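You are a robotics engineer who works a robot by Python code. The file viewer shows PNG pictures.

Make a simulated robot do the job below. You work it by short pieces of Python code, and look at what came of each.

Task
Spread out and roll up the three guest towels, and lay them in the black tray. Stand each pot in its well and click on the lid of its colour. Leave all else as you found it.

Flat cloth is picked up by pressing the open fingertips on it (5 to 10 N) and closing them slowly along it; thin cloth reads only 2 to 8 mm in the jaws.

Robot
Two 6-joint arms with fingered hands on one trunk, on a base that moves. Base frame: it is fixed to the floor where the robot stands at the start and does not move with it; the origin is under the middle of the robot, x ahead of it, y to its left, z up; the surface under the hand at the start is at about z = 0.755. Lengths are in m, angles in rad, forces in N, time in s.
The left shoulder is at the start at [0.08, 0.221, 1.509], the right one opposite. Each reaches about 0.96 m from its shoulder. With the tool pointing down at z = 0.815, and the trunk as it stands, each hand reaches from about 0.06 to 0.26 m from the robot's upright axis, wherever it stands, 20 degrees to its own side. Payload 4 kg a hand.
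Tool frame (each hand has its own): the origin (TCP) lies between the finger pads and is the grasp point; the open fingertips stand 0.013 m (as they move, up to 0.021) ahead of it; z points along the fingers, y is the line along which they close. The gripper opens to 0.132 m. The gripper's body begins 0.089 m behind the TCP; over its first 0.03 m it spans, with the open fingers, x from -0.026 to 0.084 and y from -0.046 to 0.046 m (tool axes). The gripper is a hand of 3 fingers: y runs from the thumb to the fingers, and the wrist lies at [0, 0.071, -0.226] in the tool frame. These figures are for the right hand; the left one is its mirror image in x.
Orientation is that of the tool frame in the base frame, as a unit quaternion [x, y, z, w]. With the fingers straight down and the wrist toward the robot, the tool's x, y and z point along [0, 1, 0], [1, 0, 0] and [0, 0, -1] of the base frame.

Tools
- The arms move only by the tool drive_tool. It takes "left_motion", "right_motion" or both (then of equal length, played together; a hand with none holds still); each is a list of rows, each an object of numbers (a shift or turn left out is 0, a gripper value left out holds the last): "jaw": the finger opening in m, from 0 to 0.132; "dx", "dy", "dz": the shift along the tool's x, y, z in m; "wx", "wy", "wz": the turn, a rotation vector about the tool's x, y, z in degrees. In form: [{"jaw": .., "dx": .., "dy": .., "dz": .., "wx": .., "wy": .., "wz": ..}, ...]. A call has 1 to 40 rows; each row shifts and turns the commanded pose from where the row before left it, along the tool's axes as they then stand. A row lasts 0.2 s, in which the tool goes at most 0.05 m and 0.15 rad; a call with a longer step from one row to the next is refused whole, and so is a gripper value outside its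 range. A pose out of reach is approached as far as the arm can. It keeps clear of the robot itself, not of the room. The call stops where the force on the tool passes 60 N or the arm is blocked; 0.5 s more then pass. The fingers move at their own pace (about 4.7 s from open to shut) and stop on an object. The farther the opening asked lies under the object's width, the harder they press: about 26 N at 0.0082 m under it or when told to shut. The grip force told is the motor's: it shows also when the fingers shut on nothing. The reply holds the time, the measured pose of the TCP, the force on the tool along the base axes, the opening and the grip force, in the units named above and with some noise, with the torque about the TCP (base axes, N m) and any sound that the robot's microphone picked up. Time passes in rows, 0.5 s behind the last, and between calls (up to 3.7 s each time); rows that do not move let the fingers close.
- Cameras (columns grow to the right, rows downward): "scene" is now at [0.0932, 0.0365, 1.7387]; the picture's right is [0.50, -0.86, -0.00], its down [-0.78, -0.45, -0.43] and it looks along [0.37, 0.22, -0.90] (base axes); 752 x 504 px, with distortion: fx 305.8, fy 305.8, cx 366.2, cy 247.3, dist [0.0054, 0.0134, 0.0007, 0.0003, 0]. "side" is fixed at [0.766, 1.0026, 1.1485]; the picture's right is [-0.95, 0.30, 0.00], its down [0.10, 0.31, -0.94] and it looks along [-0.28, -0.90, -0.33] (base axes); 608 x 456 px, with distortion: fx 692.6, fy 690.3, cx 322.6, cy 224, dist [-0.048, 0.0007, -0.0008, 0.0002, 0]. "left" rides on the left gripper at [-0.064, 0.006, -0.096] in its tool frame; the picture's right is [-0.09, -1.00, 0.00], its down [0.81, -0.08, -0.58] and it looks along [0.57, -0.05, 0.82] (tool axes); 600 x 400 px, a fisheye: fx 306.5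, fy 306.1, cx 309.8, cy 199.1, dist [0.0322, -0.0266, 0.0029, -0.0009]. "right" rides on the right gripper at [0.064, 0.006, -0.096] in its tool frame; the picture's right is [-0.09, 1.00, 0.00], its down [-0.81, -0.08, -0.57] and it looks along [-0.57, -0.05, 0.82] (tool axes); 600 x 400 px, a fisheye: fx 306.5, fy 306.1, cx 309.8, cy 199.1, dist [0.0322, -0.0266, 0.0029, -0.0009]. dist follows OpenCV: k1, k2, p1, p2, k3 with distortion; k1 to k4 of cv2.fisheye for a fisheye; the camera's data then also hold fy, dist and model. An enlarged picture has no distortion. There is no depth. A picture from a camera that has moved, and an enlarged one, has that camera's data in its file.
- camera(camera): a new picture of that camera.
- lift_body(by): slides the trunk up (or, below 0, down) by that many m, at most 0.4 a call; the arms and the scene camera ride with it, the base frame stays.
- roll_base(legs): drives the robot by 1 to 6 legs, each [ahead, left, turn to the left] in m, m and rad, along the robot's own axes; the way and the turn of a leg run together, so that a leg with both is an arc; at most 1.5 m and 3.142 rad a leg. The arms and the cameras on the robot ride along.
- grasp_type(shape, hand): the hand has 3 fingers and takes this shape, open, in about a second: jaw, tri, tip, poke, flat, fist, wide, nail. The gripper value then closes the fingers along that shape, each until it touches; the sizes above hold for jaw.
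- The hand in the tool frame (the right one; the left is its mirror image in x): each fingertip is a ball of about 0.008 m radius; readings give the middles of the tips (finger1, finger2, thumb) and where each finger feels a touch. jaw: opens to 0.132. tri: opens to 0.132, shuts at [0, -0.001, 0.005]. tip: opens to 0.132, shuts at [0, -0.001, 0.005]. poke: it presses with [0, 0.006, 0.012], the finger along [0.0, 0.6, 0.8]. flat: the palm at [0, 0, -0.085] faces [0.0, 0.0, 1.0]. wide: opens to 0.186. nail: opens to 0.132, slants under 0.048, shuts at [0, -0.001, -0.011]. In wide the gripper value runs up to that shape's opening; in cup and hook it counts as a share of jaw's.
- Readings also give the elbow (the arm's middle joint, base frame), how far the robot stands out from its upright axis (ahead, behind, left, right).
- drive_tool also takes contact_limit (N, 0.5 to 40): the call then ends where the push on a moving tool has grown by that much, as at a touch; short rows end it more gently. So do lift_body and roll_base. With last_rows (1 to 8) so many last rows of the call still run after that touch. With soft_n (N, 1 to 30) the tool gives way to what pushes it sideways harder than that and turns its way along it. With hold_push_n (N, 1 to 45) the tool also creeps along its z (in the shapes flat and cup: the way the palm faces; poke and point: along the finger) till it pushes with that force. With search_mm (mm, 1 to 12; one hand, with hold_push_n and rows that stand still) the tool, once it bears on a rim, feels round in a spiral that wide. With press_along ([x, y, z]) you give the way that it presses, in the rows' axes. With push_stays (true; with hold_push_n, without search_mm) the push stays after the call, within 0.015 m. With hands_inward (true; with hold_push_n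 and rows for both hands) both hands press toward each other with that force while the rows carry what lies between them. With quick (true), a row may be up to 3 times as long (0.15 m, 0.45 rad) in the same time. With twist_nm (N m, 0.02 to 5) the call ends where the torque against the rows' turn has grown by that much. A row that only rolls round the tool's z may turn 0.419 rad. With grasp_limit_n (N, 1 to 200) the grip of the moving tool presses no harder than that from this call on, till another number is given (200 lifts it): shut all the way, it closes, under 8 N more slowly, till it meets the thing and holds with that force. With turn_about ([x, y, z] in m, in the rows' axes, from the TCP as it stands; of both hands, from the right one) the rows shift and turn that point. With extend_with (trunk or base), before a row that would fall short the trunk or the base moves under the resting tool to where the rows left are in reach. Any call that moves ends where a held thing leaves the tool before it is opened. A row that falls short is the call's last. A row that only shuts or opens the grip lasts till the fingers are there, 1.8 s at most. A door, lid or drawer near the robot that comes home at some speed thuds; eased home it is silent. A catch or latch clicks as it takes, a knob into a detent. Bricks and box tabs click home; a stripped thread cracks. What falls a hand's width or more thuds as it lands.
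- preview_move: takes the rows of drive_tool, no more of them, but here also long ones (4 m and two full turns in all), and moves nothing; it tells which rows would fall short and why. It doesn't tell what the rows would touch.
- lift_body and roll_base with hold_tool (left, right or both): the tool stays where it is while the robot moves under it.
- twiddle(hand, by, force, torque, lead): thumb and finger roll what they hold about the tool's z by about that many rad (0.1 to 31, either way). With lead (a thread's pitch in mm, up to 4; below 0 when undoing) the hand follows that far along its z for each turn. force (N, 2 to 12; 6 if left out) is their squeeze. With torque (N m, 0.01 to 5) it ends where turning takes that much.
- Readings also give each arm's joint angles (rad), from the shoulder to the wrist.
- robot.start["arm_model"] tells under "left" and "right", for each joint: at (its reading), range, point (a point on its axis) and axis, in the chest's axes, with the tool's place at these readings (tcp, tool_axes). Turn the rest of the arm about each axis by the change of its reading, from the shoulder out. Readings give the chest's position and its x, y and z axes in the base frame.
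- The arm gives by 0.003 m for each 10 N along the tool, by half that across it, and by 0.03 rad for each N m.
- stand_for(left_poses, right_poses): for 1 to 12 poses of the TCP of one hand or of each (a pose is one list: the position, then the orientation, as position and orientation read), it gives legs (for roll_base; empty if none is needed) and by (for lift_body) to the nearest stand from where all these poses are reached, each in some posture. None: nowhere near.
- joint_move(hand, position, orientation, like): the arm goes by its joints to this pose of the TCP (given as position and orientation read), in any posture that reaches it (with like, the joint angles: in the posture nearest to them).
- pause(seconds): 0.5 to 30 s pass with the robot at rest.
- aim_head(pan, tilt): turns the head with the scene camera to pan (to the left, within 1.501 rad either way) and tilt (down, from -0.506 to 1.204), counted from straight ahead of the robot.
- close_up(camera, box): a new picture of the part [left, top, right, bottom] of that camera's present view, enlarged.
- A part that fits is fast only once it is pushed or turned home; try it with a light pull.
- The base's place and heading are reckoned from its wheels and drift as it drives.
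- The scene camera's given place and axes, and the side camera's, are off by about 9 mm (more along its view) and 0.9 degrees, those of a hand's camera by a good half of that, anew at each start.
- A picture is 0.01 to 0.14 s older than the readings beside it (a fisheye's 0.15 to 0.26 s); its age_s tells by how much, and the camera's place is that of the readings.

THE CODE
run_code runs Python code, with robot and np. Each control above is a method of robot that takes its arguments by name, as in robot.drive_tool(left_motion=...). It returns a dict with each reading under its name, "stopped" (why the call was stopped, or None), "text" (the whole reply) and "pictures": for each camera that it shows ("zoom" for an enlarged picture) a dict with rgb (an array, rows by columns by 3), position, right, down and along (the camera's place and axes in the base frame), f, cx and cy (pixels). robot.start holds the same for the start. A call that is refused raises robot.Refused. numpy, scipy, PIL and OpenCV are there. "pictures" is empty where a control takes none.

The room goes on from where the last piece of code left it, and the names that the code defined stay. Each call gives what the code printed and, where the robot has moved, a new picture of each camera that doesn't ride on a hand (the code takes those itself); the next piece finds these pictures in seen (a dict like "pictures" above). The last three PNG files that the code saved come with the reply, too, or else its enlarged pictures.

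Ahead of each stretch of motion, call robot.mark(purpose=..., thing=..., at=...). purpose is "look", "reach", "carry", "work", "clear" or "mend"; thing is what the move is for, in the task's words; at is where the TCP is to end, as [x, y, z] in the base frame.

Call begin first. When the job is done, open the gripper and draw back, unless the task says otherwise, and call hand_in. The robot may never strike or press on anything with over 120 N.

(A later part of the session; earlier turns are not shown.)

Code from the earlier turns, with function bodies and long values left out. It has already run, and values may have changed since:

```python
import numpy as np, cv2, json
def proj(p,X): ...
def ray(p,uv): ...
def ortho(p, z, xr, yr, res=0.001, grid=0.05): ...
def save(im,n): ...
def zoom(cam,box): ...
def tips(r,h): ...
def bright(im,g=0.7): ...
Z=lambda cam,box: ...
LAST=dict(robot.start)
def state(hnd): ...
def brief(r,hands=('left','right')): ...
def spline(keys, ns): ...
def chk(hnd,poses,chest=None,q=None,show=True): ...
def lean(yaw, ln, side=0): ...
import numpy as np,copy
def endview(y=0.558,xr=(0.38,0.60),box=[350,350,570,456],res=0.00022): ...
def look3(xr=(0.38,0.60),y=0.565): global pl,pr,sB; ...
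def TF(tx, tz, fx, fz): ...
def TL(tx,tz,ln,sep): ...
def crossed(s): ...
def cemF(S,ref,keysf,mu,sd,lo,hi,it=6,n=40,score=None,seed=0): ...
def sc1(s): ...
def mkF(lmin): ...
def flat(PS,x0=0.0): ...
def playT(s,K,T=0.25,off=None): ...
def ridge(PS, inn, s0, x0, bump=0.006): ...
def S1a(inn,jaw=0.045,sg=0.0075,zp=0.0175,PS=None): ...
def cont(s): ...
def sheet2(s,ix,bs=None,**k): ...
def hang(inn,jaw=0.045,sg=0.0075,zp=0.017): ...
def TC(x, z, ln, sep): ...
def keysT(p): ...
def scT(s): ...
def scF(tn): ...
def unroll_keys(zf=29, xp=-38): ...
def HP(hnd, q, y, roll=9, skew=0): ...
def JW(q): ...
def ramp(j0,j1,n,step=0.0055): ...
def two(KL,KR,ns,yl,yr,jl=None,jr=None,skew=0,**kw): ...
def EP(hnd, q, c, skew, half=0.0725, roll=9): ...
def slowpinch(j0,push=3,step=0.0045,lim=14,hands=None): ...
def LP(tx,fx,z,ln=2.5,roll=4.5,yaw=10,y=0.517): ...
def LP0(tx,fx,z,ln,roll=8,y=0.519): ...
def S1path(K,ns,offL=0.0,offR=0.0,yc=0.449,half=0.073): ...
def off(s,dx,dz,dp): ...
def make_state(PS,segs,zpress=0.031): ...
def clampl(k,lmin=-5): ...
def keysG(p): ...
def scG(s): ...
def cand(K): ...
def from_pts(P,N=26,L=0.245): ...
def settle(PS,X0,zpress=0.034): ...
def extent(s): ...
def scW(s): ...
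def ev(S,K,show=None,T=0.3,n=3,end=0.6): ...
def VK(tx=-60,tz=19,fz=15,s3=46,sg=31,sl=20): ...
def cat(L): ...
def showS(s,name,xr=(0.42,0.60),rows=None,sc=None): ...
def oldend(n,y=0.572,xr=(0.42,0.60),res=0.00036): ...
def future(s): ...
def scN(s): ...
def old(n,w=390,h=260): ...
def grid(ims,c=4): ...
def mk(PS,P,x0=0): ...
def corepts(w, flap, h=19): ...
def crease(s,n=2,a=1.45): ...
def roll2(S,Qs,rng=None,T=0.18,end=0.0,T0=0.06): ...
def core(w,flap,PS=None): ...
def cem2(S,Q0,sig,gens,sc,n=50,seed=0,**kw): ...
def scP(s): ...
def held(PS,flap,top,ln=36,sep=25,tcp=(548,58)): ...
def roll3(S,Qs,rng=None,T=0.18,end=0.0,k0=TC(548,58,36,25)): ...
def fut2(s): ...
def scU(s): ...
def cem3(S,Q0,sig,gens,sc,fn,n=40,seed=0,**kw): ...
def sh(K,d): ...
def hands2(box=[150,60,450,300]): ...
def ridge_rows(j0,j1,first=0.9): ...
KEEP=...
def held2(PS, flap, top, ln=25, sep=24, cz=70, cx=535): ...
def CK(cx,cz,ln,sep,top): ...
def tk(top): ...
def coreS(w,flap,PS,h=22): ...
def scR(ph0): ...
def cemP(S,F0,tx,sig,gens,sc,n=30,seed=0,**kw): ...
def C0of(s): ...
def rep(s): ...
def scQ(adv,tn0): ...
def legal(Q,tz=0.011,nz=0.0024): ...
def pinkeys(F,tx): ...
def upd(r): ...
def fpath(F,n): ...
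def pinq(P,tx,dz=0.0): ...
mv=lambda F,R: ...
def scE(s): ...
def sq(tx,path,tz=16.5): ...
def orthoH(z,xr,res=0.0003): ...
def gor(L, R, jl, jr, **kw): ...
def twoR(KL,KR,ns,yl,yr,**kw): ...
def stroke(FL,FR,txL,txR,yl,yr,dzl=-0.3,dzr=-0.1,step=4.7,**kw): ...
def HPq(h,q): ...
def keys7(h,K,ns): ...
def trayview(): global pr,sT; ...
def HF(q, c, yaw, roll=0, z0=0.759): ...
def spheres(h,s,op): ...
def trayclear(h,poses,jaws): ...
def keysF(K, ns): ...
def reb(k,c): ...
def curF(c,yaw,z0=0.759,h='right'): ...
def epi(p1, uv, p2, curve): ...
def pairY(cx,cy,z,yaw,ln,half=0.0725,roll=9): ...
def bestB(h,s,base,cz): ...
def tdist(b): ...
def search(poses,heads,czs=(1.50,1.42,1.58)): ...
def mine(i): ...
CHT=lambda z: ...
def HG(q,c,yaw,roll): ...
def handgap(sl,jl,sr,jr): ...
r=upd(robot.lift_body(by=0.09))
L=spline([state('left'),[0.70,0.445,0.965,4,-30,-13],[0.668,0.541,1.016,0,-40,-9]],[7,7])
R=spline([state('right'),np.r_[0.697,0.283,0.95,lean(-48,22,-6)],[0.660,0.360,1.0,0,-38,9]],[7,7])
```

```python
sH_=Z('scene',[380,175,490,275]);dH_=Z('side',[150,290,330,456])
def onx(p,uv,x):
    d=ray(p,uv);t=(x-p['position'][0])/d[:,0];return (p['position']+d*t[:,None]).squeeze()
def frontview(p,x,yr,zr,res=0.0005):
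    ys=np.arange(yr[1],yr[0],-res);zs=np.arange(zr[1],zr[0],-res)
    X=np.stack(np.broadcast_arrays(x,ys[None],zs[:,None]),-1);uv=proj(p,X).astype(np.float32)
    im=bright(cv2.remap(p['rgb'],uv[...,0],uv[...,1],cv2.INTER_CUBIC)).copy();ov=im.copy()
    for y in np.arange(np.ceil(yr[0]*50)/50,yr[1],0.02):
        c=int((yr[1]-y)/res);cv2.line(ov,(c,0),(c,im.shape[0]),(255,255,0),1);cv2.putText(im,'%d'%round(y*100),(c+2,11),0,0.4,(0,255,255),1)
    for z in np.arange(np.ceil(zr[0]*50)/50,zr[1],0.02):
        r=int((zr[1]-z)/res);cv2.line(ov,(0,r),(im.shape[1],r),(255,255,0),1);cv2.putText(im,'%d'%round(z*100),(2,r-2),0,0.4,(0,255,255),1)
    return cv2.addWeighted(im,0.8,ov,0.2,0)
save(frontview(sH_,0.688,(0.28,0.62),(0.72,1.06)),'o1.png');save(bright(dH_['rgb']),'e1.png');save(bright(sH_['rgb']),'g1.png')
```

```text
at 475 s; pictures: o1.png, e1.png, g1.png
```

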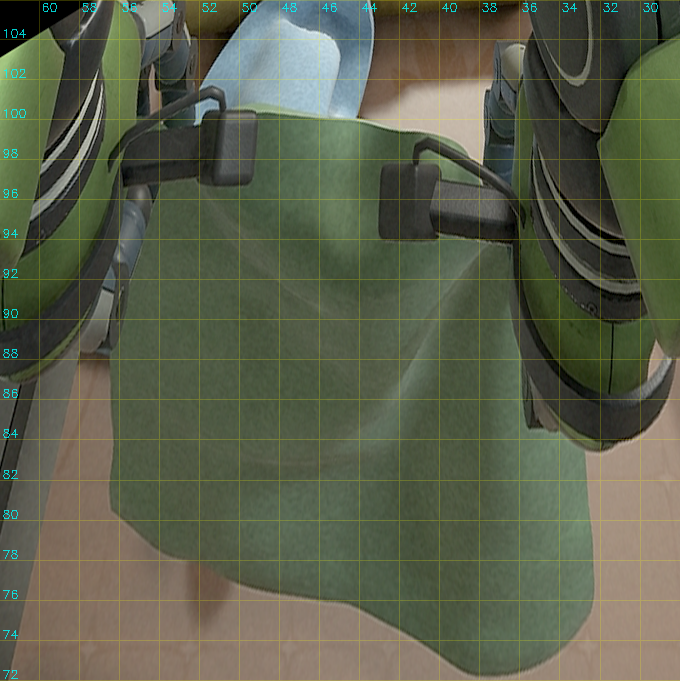

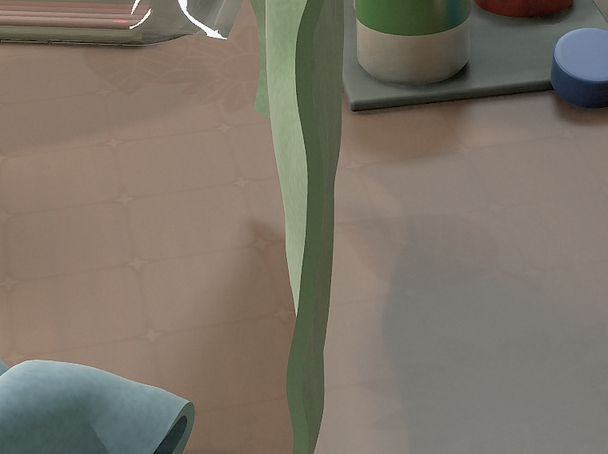

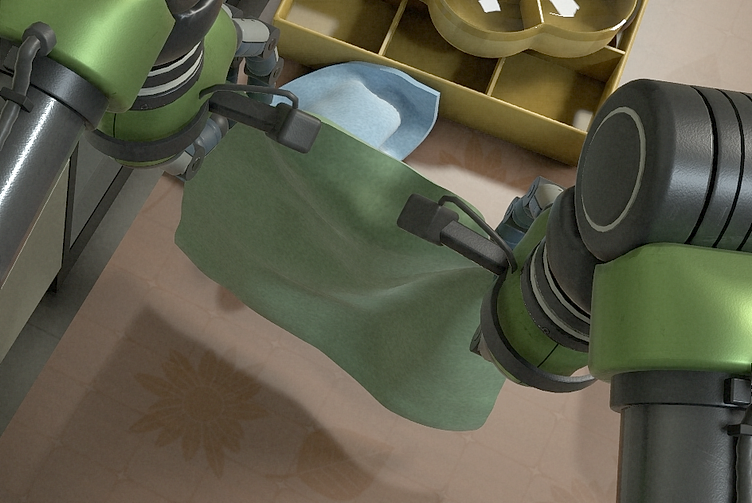

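```python
kl=[(0.686,1.003,37),(0.660,0.972,34),(0.606,0.926,29),(0.542,0.862,23),(0.497,0.808,14),(0.474,0.779,8)]
off=[(-0.004,-0.016),(-0.001,-0.016),(0.004,-0.015),(0.010,-0.012),(0.016,-0.006),(0.019,0.0)]
L=spline([state('left')]+[[k[0],0.5425,k[1],0,-k[2],-9] for k in kl],[2,2,3,4,3,3])
R=spline([state('right')]+[[k[0]+o[0],0.356,k[1]+o[1],0,-k[2],9] for k,o in zip(kl,off)],[2,2,3,4,3,3])
chk('left',L);chk('right',R)
robot.mark(purpose='work',thing='green guest towel',at=[0.493,0.356,0.779])
gor(L,R,None,None)
hands2([100,20,500,340])
save(bright(Z('side',[200,270,520,456])['rgb']),'e1.png')
sB=Z('scene',[345,215,480,335]);save(bright(ortho(sB,0.76,(0.38,0.74),(0.28,0.62),0.0005,0.02)),'o1.png')
```

```text
left margin,row,joint (np.float64(0.04), 0, 4) max step 0.09 end q [-0.01 -0.    1.33  0.13 -1.9  -0.06]
right margin,row,joint (np.float64(0.15), 0, 4) max step 0.08 end q [-0.45  0.17  1.12  0.35 -1.76  0.37]
t 479.2 stopped None
  left [0.4742 0.542  0.7796] [ 0.2 -7.8 -9. ] jaw 0.0 grip 14.1 F [0.4, -0.9, -0.4]
  right [0.4939 0.3553 0.7794] [ 0.1 -8.   8.8] jaw 0.0 grip 14.0 F [0.5, 0.4, 0.8]
at 479 s; pictures: scene, side, h1.png, e1.png, o1.png
```

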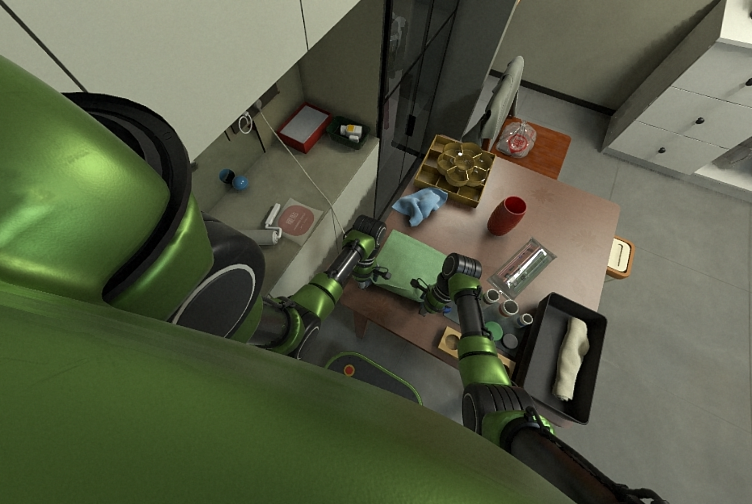

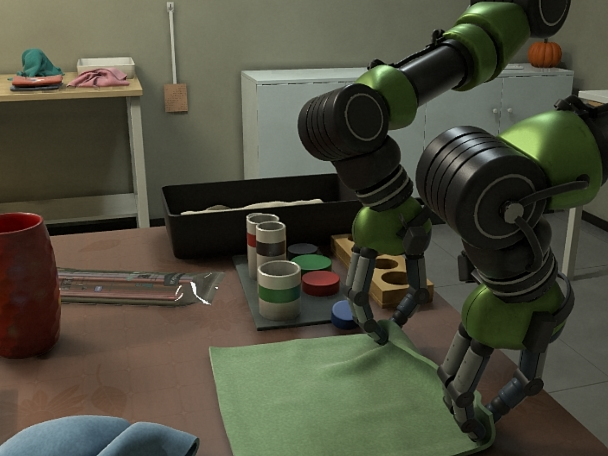

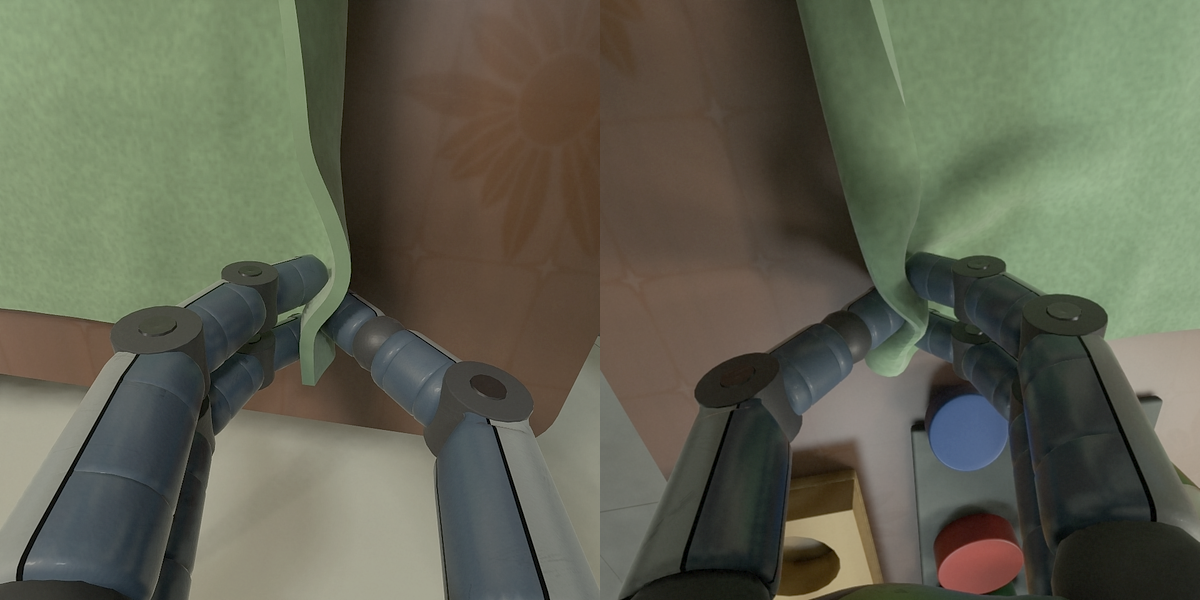

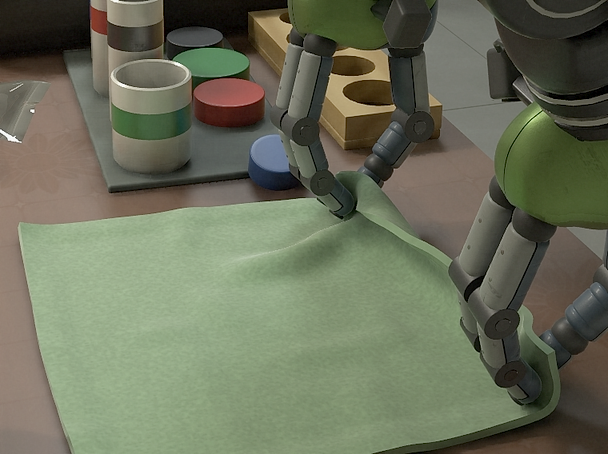

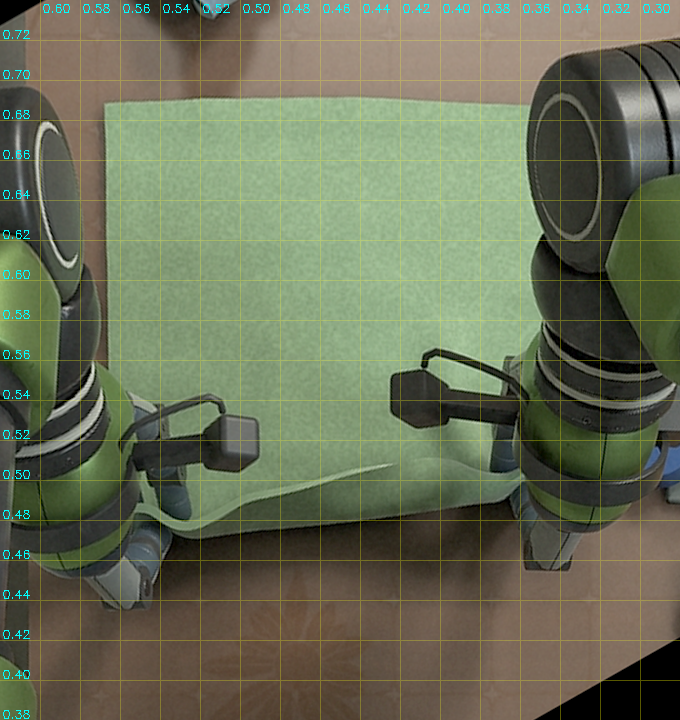

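```python
KL=[TC(474.2,24,8,16.5),TF(448,14.5,484,21),TF(428,13.5,481,22)]
KR=[TC(494,24,8,16.5),TF(470,14.5,506,21),TF(447,13.5,502,22)]
robot.mark(purpose='clear',thing='green guest towel',at=[0.474,0.356,0.778])
twoR(KL,KR,[4,4],0.5425,0.356)
hands2([100,20,500,340])
save(bright(Z('side',[300,290,520,456])['rgb']),'e1.png')
```

```text
t 481.5 stopped None
  left [0.453  0.5421 0.7781] [-0.1 -9.5 -9. ] jaw 0.0363 grip 0.1 F [1.7, -1.0, -0.8]
  right [0.4734 0.3562 0.7775] [ 0.  -8.8  9.1] jaw 0.0391 grip 0.2 F [0.4, 0.2, 0.1]
at 482 s; pictures: scene, side, h1.png, e1.png
```

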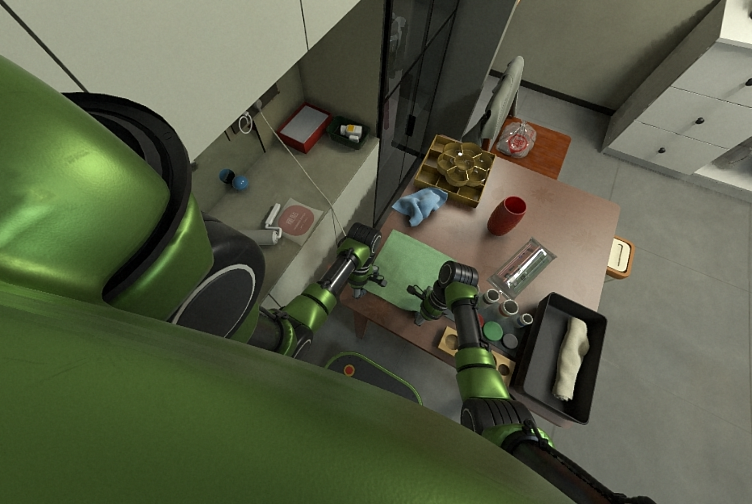

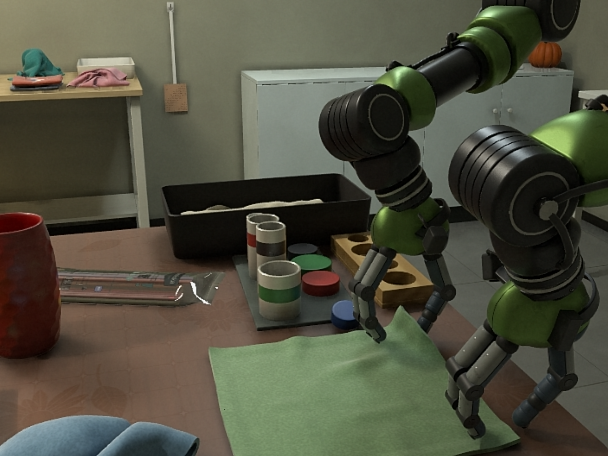

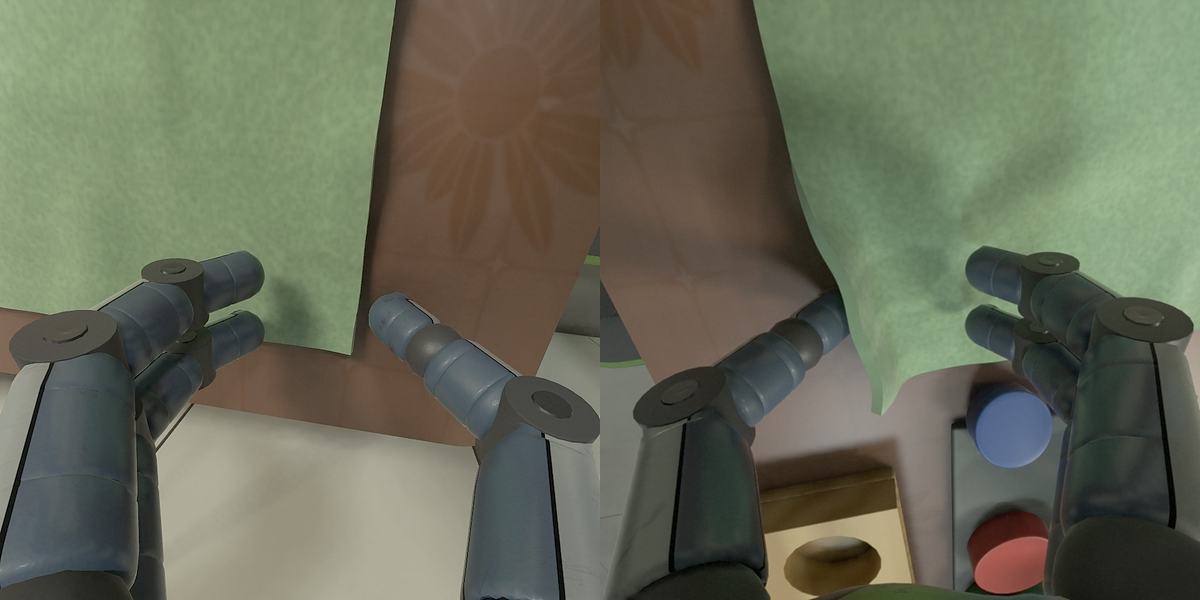

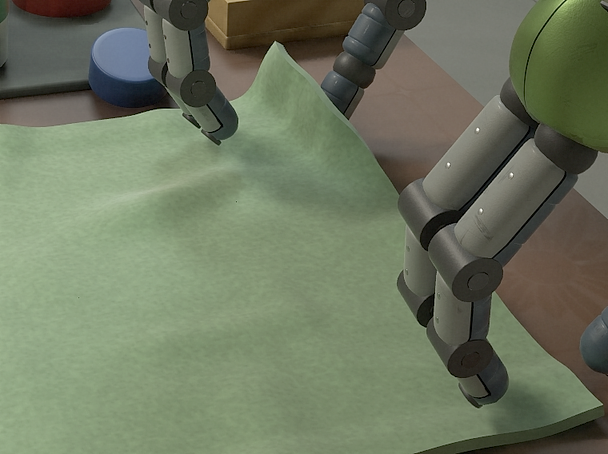

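```python
L,jl=keys7('left',[TF(428,13.5,481,22)+(0.5425,9,0),TF(428,18,481,27)+(0.5425,9,0),TF(432,36,483,43)+(0.533,9,0),TF(453,38,503,42)+(0.521,9,0)],[3,2,3])
R,jr=keys7('right',[TF(447,13.5,502,22)+(0.356,9,0),TF(420,14.5,473,23)+(0.356,9,0),TF(424,36,475,43)+(0.364,9,0),TF(453,38,503,42)+(0.376,9,0)],[3,2,3])
chk('left',L);chk('right',R)
robot.mark(purpose='reach',thing='green guest towel',at=[0.478,0.376,0.80])
gor(L,R,jl,jr)
orthoH(0.7603,(0.41,0.54))
save(bright(Z('side',[190,270,540,456])['rgb']),'e1.png')
sB=Z('scene',[345,215,480,335]);save(bright(ortho(sB,0.76,(0.38,0.74),(0.28,0.62),0.0005,0.02)),'o1.png')
```

```text
left margin,row,joint (np.float64(0.01), 7, 4) max step 0.05 end q [-0.06  0.04  1.35  0.17 -2.    0.02]
right margin,row,joint (np.float64(0.16), 7, 4) max step 0.08 end q [-0.49  0.18  1.17  0.4  -1.84  0.44]
t 484.3 stopped None
  left [0.4784 0.5213 0.8   ] [-0.1 -4.2 -8.9] jaw 0.0341 grip 0.1 F [0.4, -0.4, -0.3]
  right [0.4782 0.3761 0.7996] [ 0.  -4.6  9. ] jaw 0.0341 grip 0.1 F [0.1, 0.0, 0.3]
at 484 s; pictures: scene, side, h1.png, e1.png, o1.png
```

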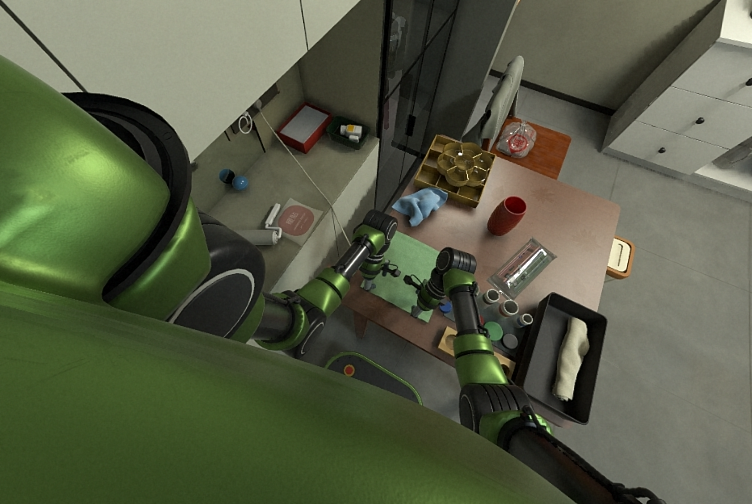

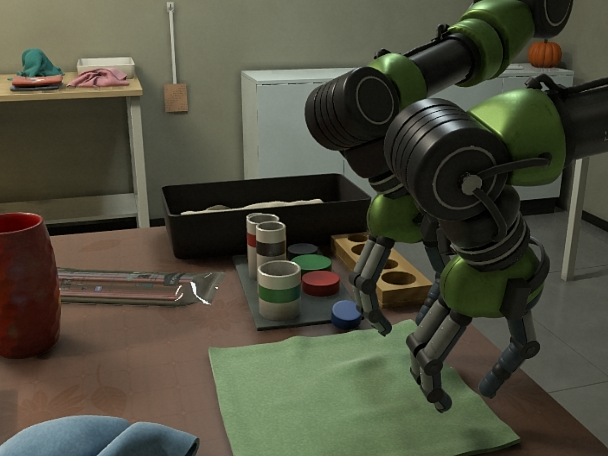

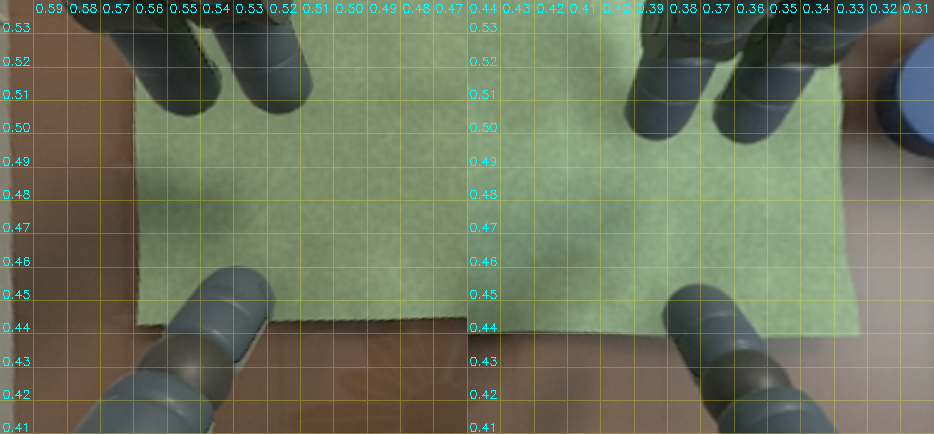

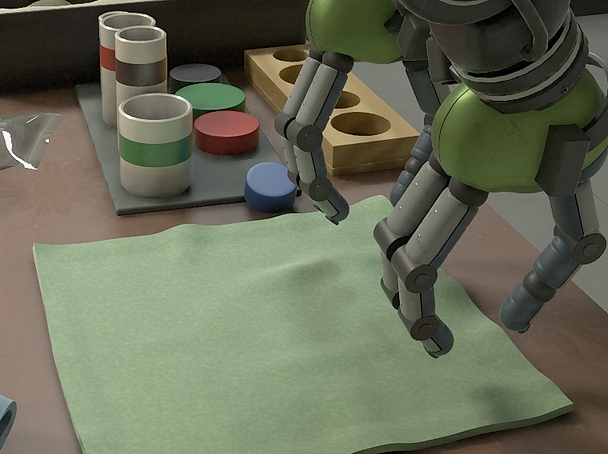

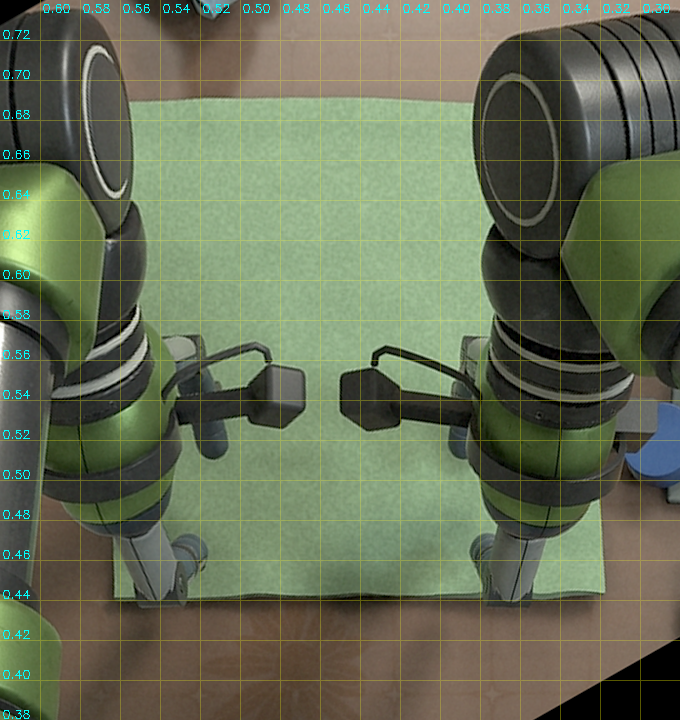

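```python
KEEP['greenflat']=sB
YL,YR=0.5165,0.3715
L,jl=keys7('left',[TF(453,38,503,42)+(0.521,9,0),TF(455,14,505,16)+(YL,9,0)],[3])
R,jr=keys7('right',[TF(453,38,503,42)+(0.376,9,0),TF(451.5,14,501.5,16)+(YR,9,0)],[3])
chk('left',L);chk('right',R)
robot.mark(purpose='work',thing='green guest towel',at=[0.477,YR,0.774])
gor(L,R,jl,jr)
rows=[{'dz':0.0}]*3
for j in(0.029,0.024,0.019,0.014):rows+=[{'jaw':j,'wx':-0.2},{'dz':0.0}]
r=upd(robot.drive_tool(left_motion=rows,right_motion=rows,hold_push_n=6,grasp_limit_n=14));brief(r)
print({k:v for k,v in LAST.items() if 'touch' in k});print(tips(LAST,'left'),tips(LAST,'right'))
hands2();save(bright(Z('side',[330,310,540,456])['rgb']),'e1.png')
```

```text
left margin,row,joint (np.float64(0.03), 0, 4) max step 0.06 end q [-0.07  0.1   1.19  0.18 -1.94  0.02]
right margin,row,joint (np.float64(0.18), 0, 4) max step 0.06 end q [-0.47  0.23  1.02  0.41 -1.79  0.39]
t 485.5 stopped None
  left [0.4793 0.5159 0.7745] [ 0.  -2.4 -8.9] jaw 0.0341 grip 0.1 F [0.9, -0.1, 0.0]
  right [0.4762 0.3708 0.7754] [-0.  -2.5  8.8] jaw 0.0341 grip 0.1 F [0.1, 0.1, 0.7]
t 488.5 stopped None
  left [0.4807 0.5152 0.7701] [ 0.5 -3.3 -8.9] jaw 0.0127 grip 1.1 F [2.2, 2.0, 9.1]
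  right [0.4771 0.3719 0.7711] [-0.5 -3.1  9. ] jaw 0.0124 grip 2.2 F [1.5, -1.6, 6.8]
{}
[[0.4928 0.503  0.7689]
 [0.4918 0.5265 0.7664]
 [0.4712 0.5147 0.7678]] [[0.488  0.3848 0.7694]
 [0.4901 0.3605 0.7658]
 [0.4667 0.372  0.769 ]]
at 488 s; pictures: scene, side, h1.png, e1.png
```

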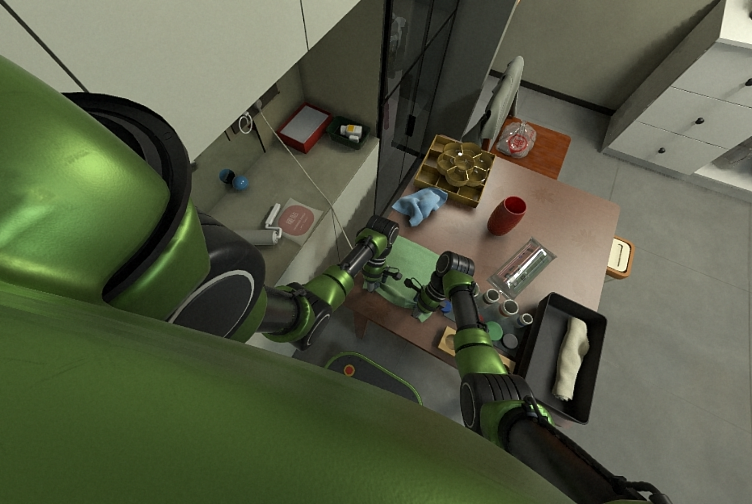

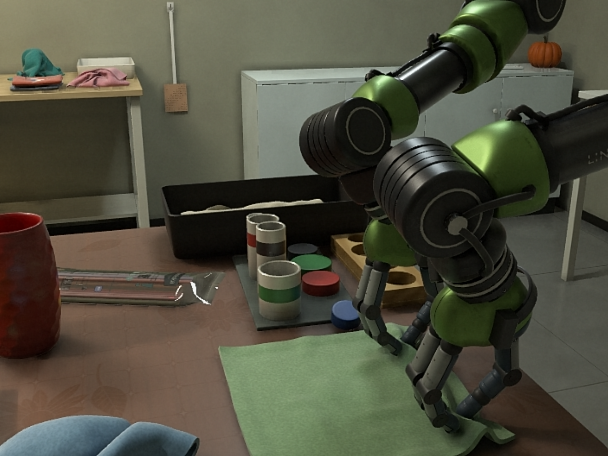

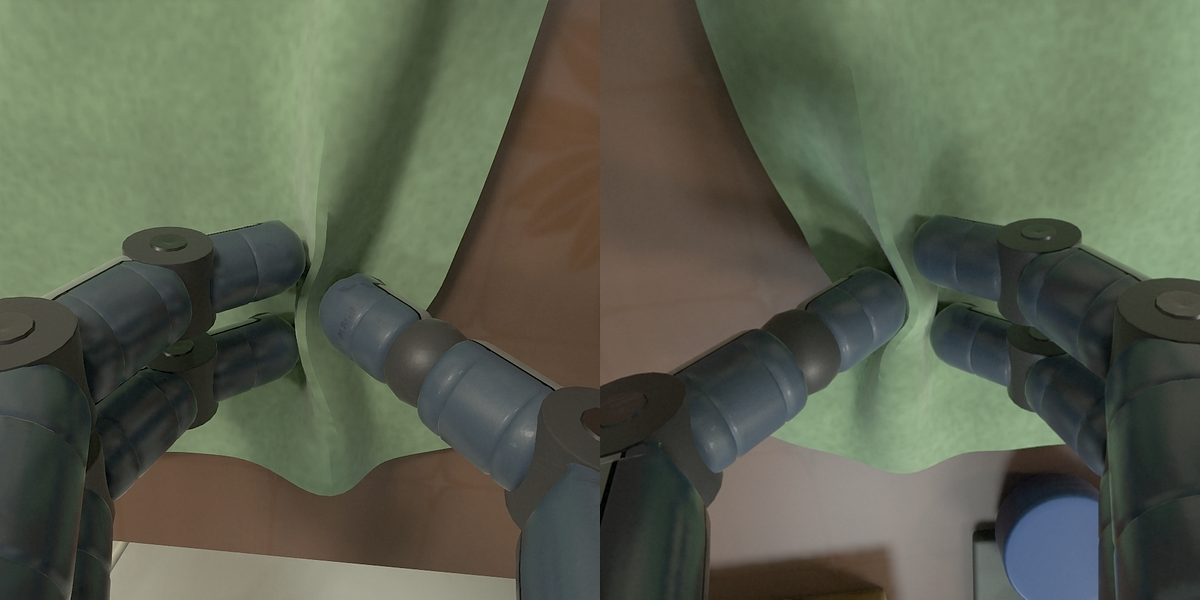

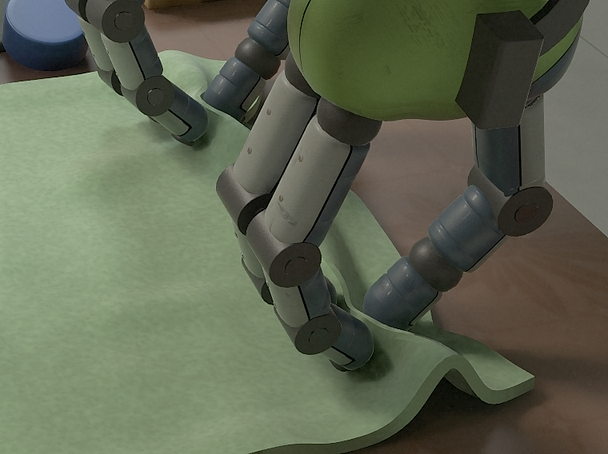

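```python
rows=[{'jaw':0.005},{'dz':0.0},{'jaw':0.0},{'dz':0.0},{'dz':0.0}]
r=upd(robot.drive_tool(left_motion=rows,right_motion=rows,hold_push_n=6,grasp_limit_n=14));brief(r)
YC2=0.444
robot.mark(purpose='work',thing='green guest towel',at=[0.47,YR,0.812])
L,R=S1path([(0.470,0.812,12)],[4],0,0,yc=YC2,half=0.0725)
gor(L,R,None,None)
hands2();save(bright(Z('side',[330,290,540,456])['rgb']),'e1.png')
```

```text
t 489.8 stopped None
  left [0.4807 0.515  0.7698] [ 0.5 -3.2 -8.9] jaw 0.0115 grip 14.0 F [2.7, 0.7, 6.3]
  right [0.4775 0.3719 0.7709] [-0.4 -3.1  9. ] jaw 0.009 grip 14.2 F [1.9, -0.9, 5.7]
t 491.2 stopped None
  left [0.4695 0.5163 0.8099] [  0.  -12.1  -9.3] jaw 0.0081 grip 13.9 F [1.0, -1.0, -1.0]
  right [0.4692 0.371  0.8102] [  0.1 -11.8   9. ] jaw 0.0087 grip 13.5 F [0.2, 0.9, -0.1]
at 491 s; pictures: scene, side, h1.png, e1.png
```

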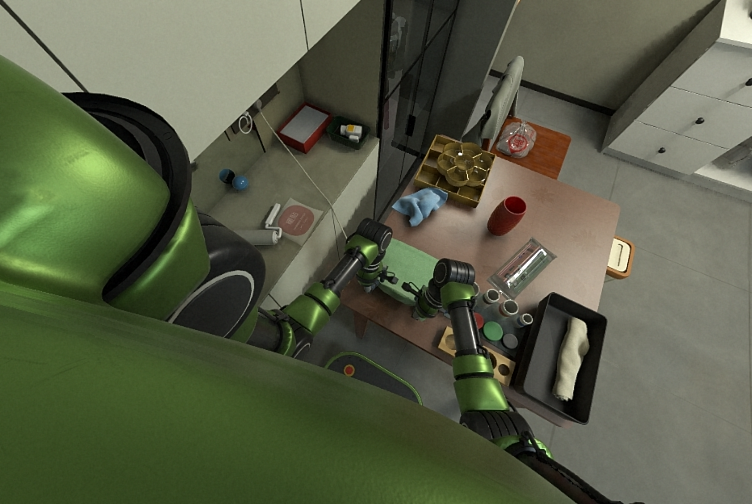

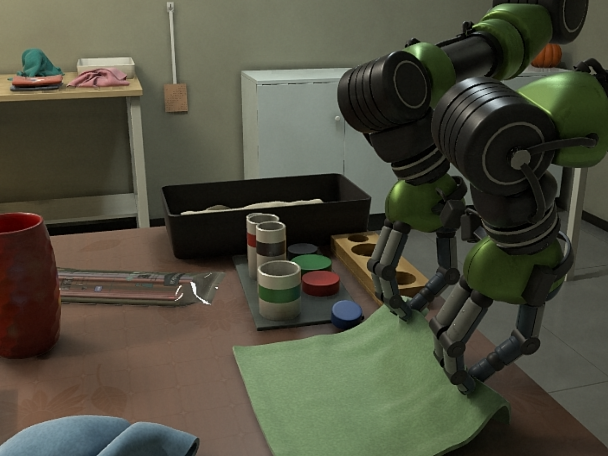

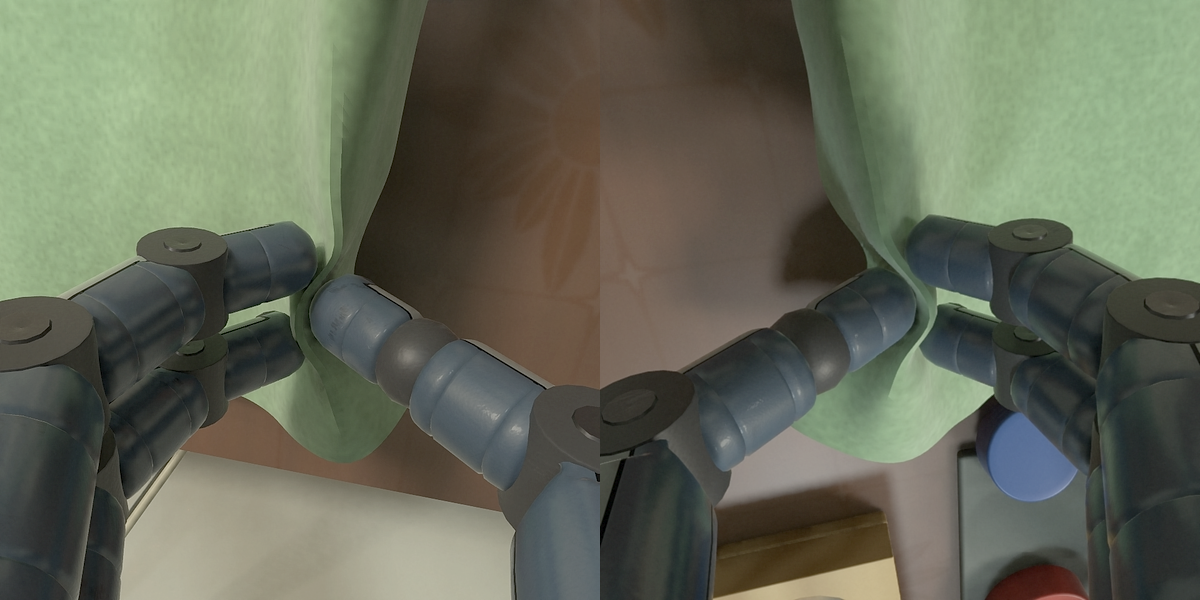

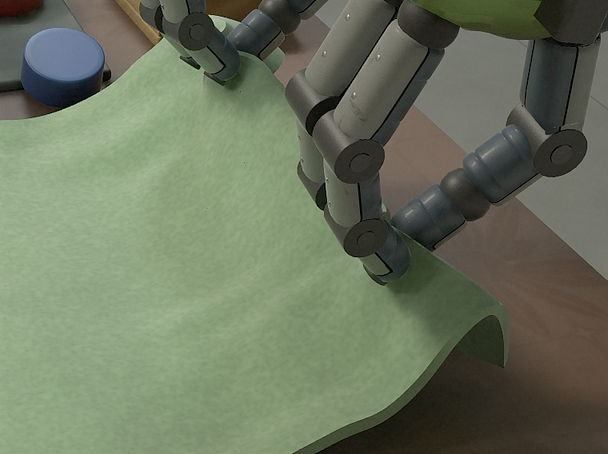

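```python
L,R=S1path([(0.450,0.90,29),(0.385,0.968,42),(0.325,0.962,45),(0.322,0.935,44),(0.385,0.925,40),(0.46,0.885,36),(0.52,0.845,35),(0.546,0.822,36)],[4,4,3,2,3,3,3,2],0,0,yc=YC2,half=0.0725)
chk('left',L);chk('right',R)
robot.mark(purpose='work',thing='green guest towel',at=[0.546,YR,0.822])
gor(L,R,None,None)
look3((0.40,0.62),0.567)
```

```text
left margin,row,joint (np.float64(0.09), 0, 4) max step 0.13 end q [-0.09 -0.13  1.57  0.13 -1.51 -0.02]
right margin,row,joint (np.float64(0.21), 0, 4) max step 0.14 end q [-0.55  0.02  1.42  0.14 -1.44  0.44]
t 496.8 stopped None
  left [0.5457 0.5169 0.8219] [ -0.4 -35.5  -8.6] jaw 0.0074 grip 14.5 F [0.6, -2.4, -0.2]
  right [0.5455 0.3709 0.822 ] [  0.3 -36.2   8.8] jaw 0.0068 grip 13.4 F [-0.7, 1.3, 0.3]
at 497 s; pictures: scene, side, e1.png, h1.png, o1.png
```

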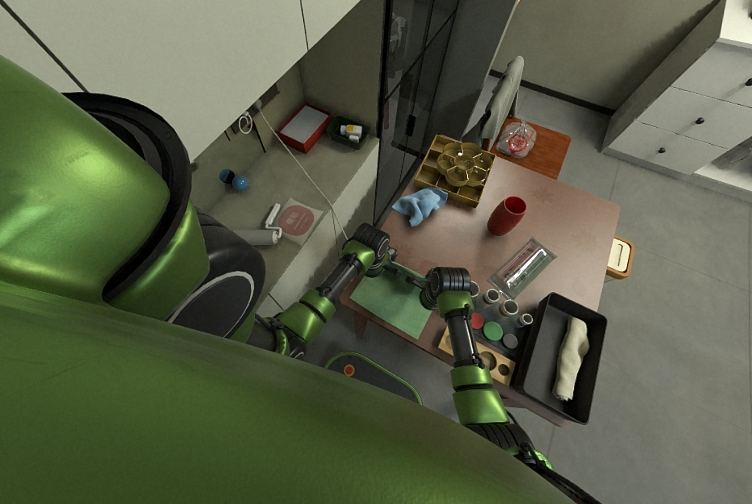

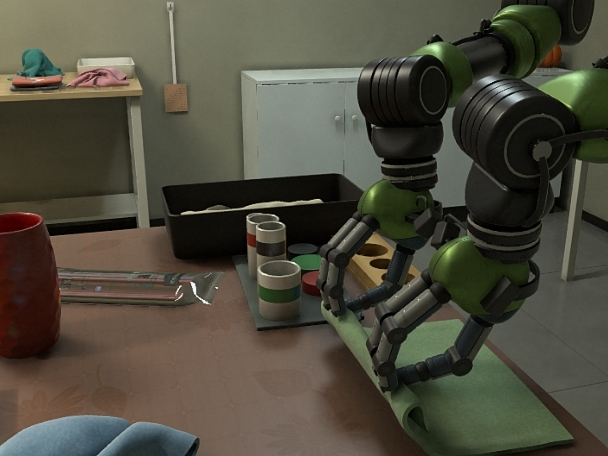

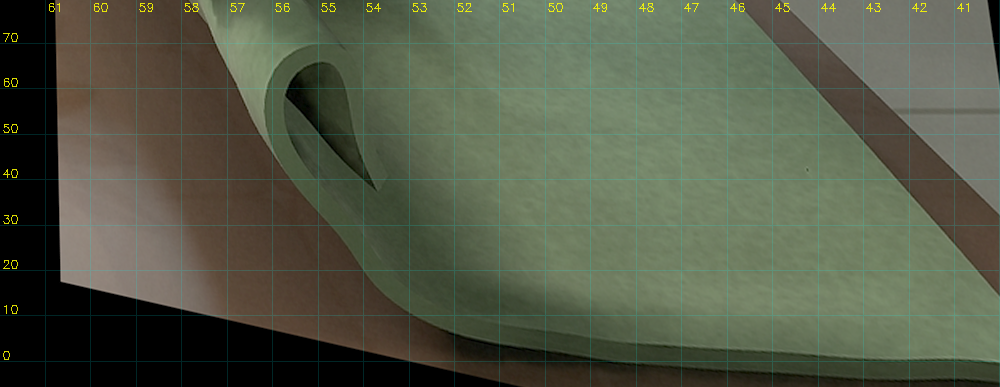

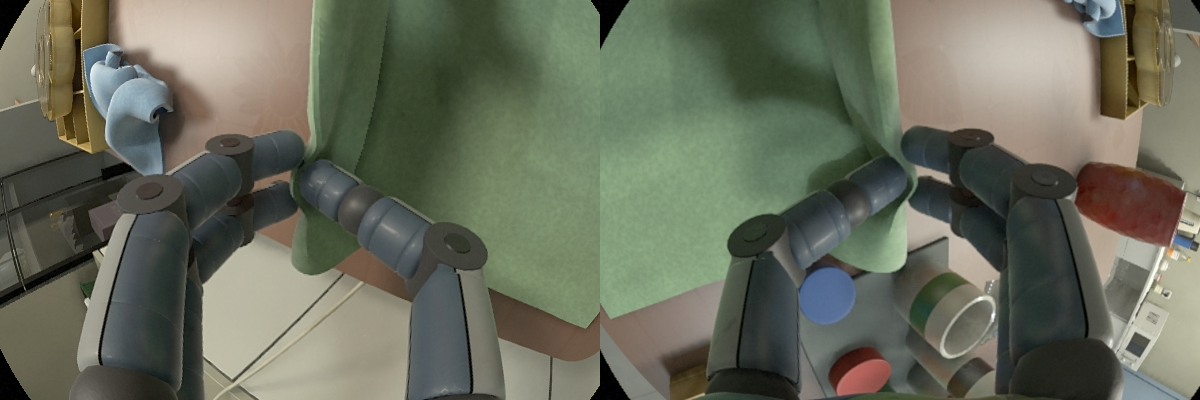

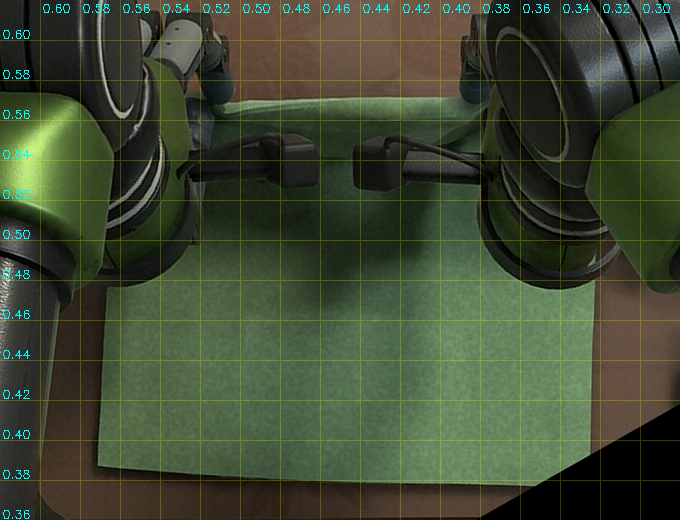

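```python
zl=zoom('left',[230,0,480,250]);zr=zoom('right',[120,0,370,250]);save(np.hstack([bright(zl['rgb'],0.55),bright(zr['rgb'],0.55)]),'h1.png')
sB=Z('scene',[345,245,460,345]);save(bright(ortho(sB,0.7603,(0.36,0.60),(0.28,0.62),0.0004,0.02),0.55),'o1.png')
dB=Z('side',[310,290,470,456]);save(bright(dB['rgb'],0.55),'e1.png')
```

```text
at 497 s; pictures: h1.png, o1.png, e1.png
```

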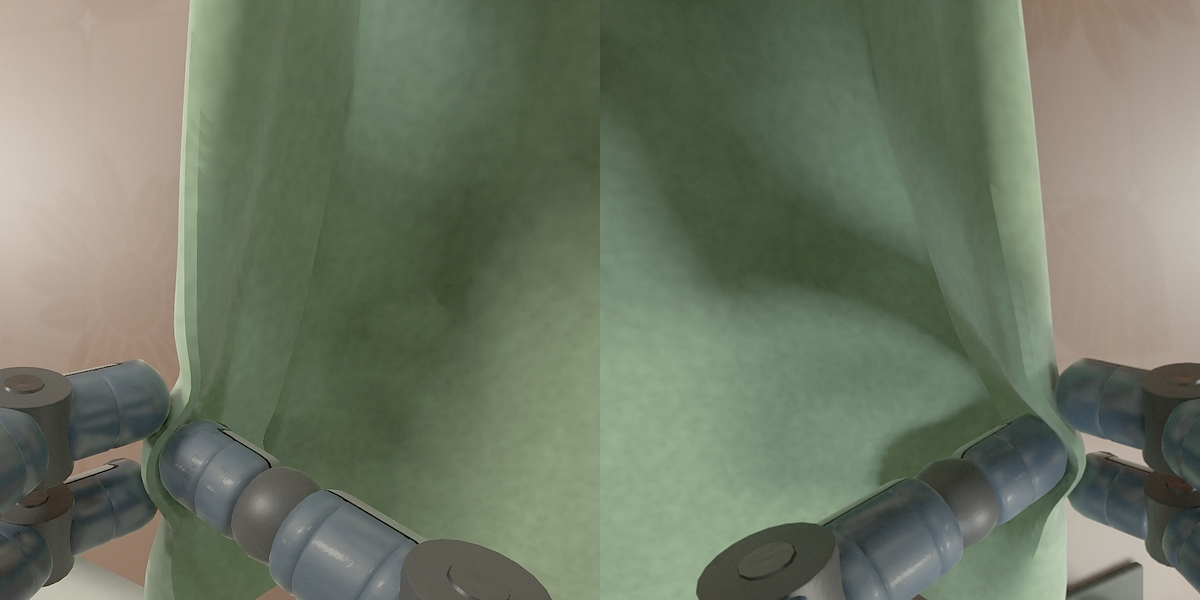

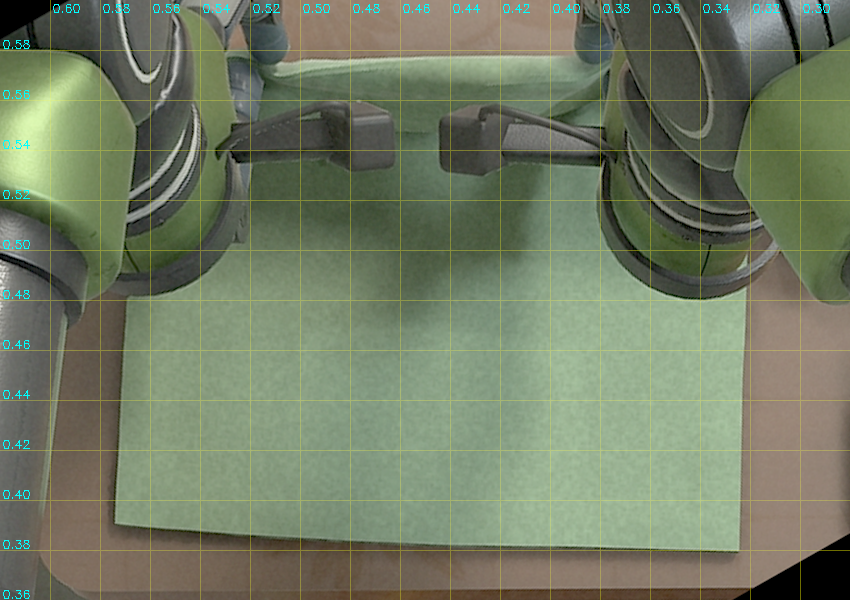

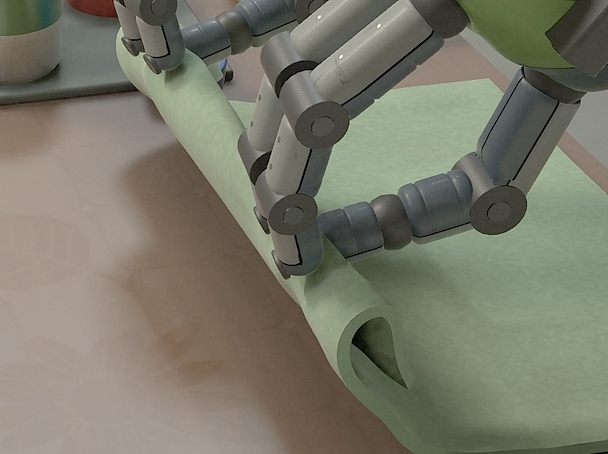

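```python
KL=[TC(545.7,66.4,35.5,23),TC(535,59,24,23),TC(531,48,17,23)]
KR=[TC(545.5,66.5,36,23),TC(536,56,24,23),TC(532,43,17,23)]
robot.mark(purpose='work',thing='green guest towel',at=[0.503,YR,0.784])
two(KL,KR,[2,2],YL,YR,jl=0.0,jr=0.0)
save(endview(0.567,(0.46,0.62)),'e1.png');hands2([170,20,430,280])
```

```text
t 498.1 stopped None
  left [0.5313 0.5167 0.803 ] [  0.3 -17.3  -9.4] jaw 0.0071 grip 14.5 F [1.0, -1.1, -0.4]
  right [0.5326 0.3726 0.7985] [ -0.3 -16.9   9.2] jaw 0.0068 grip 14.4 F [-0.1, 0.8, 0.5]
at 498 s; pictures: scene, side, e1.png, h1.png
```

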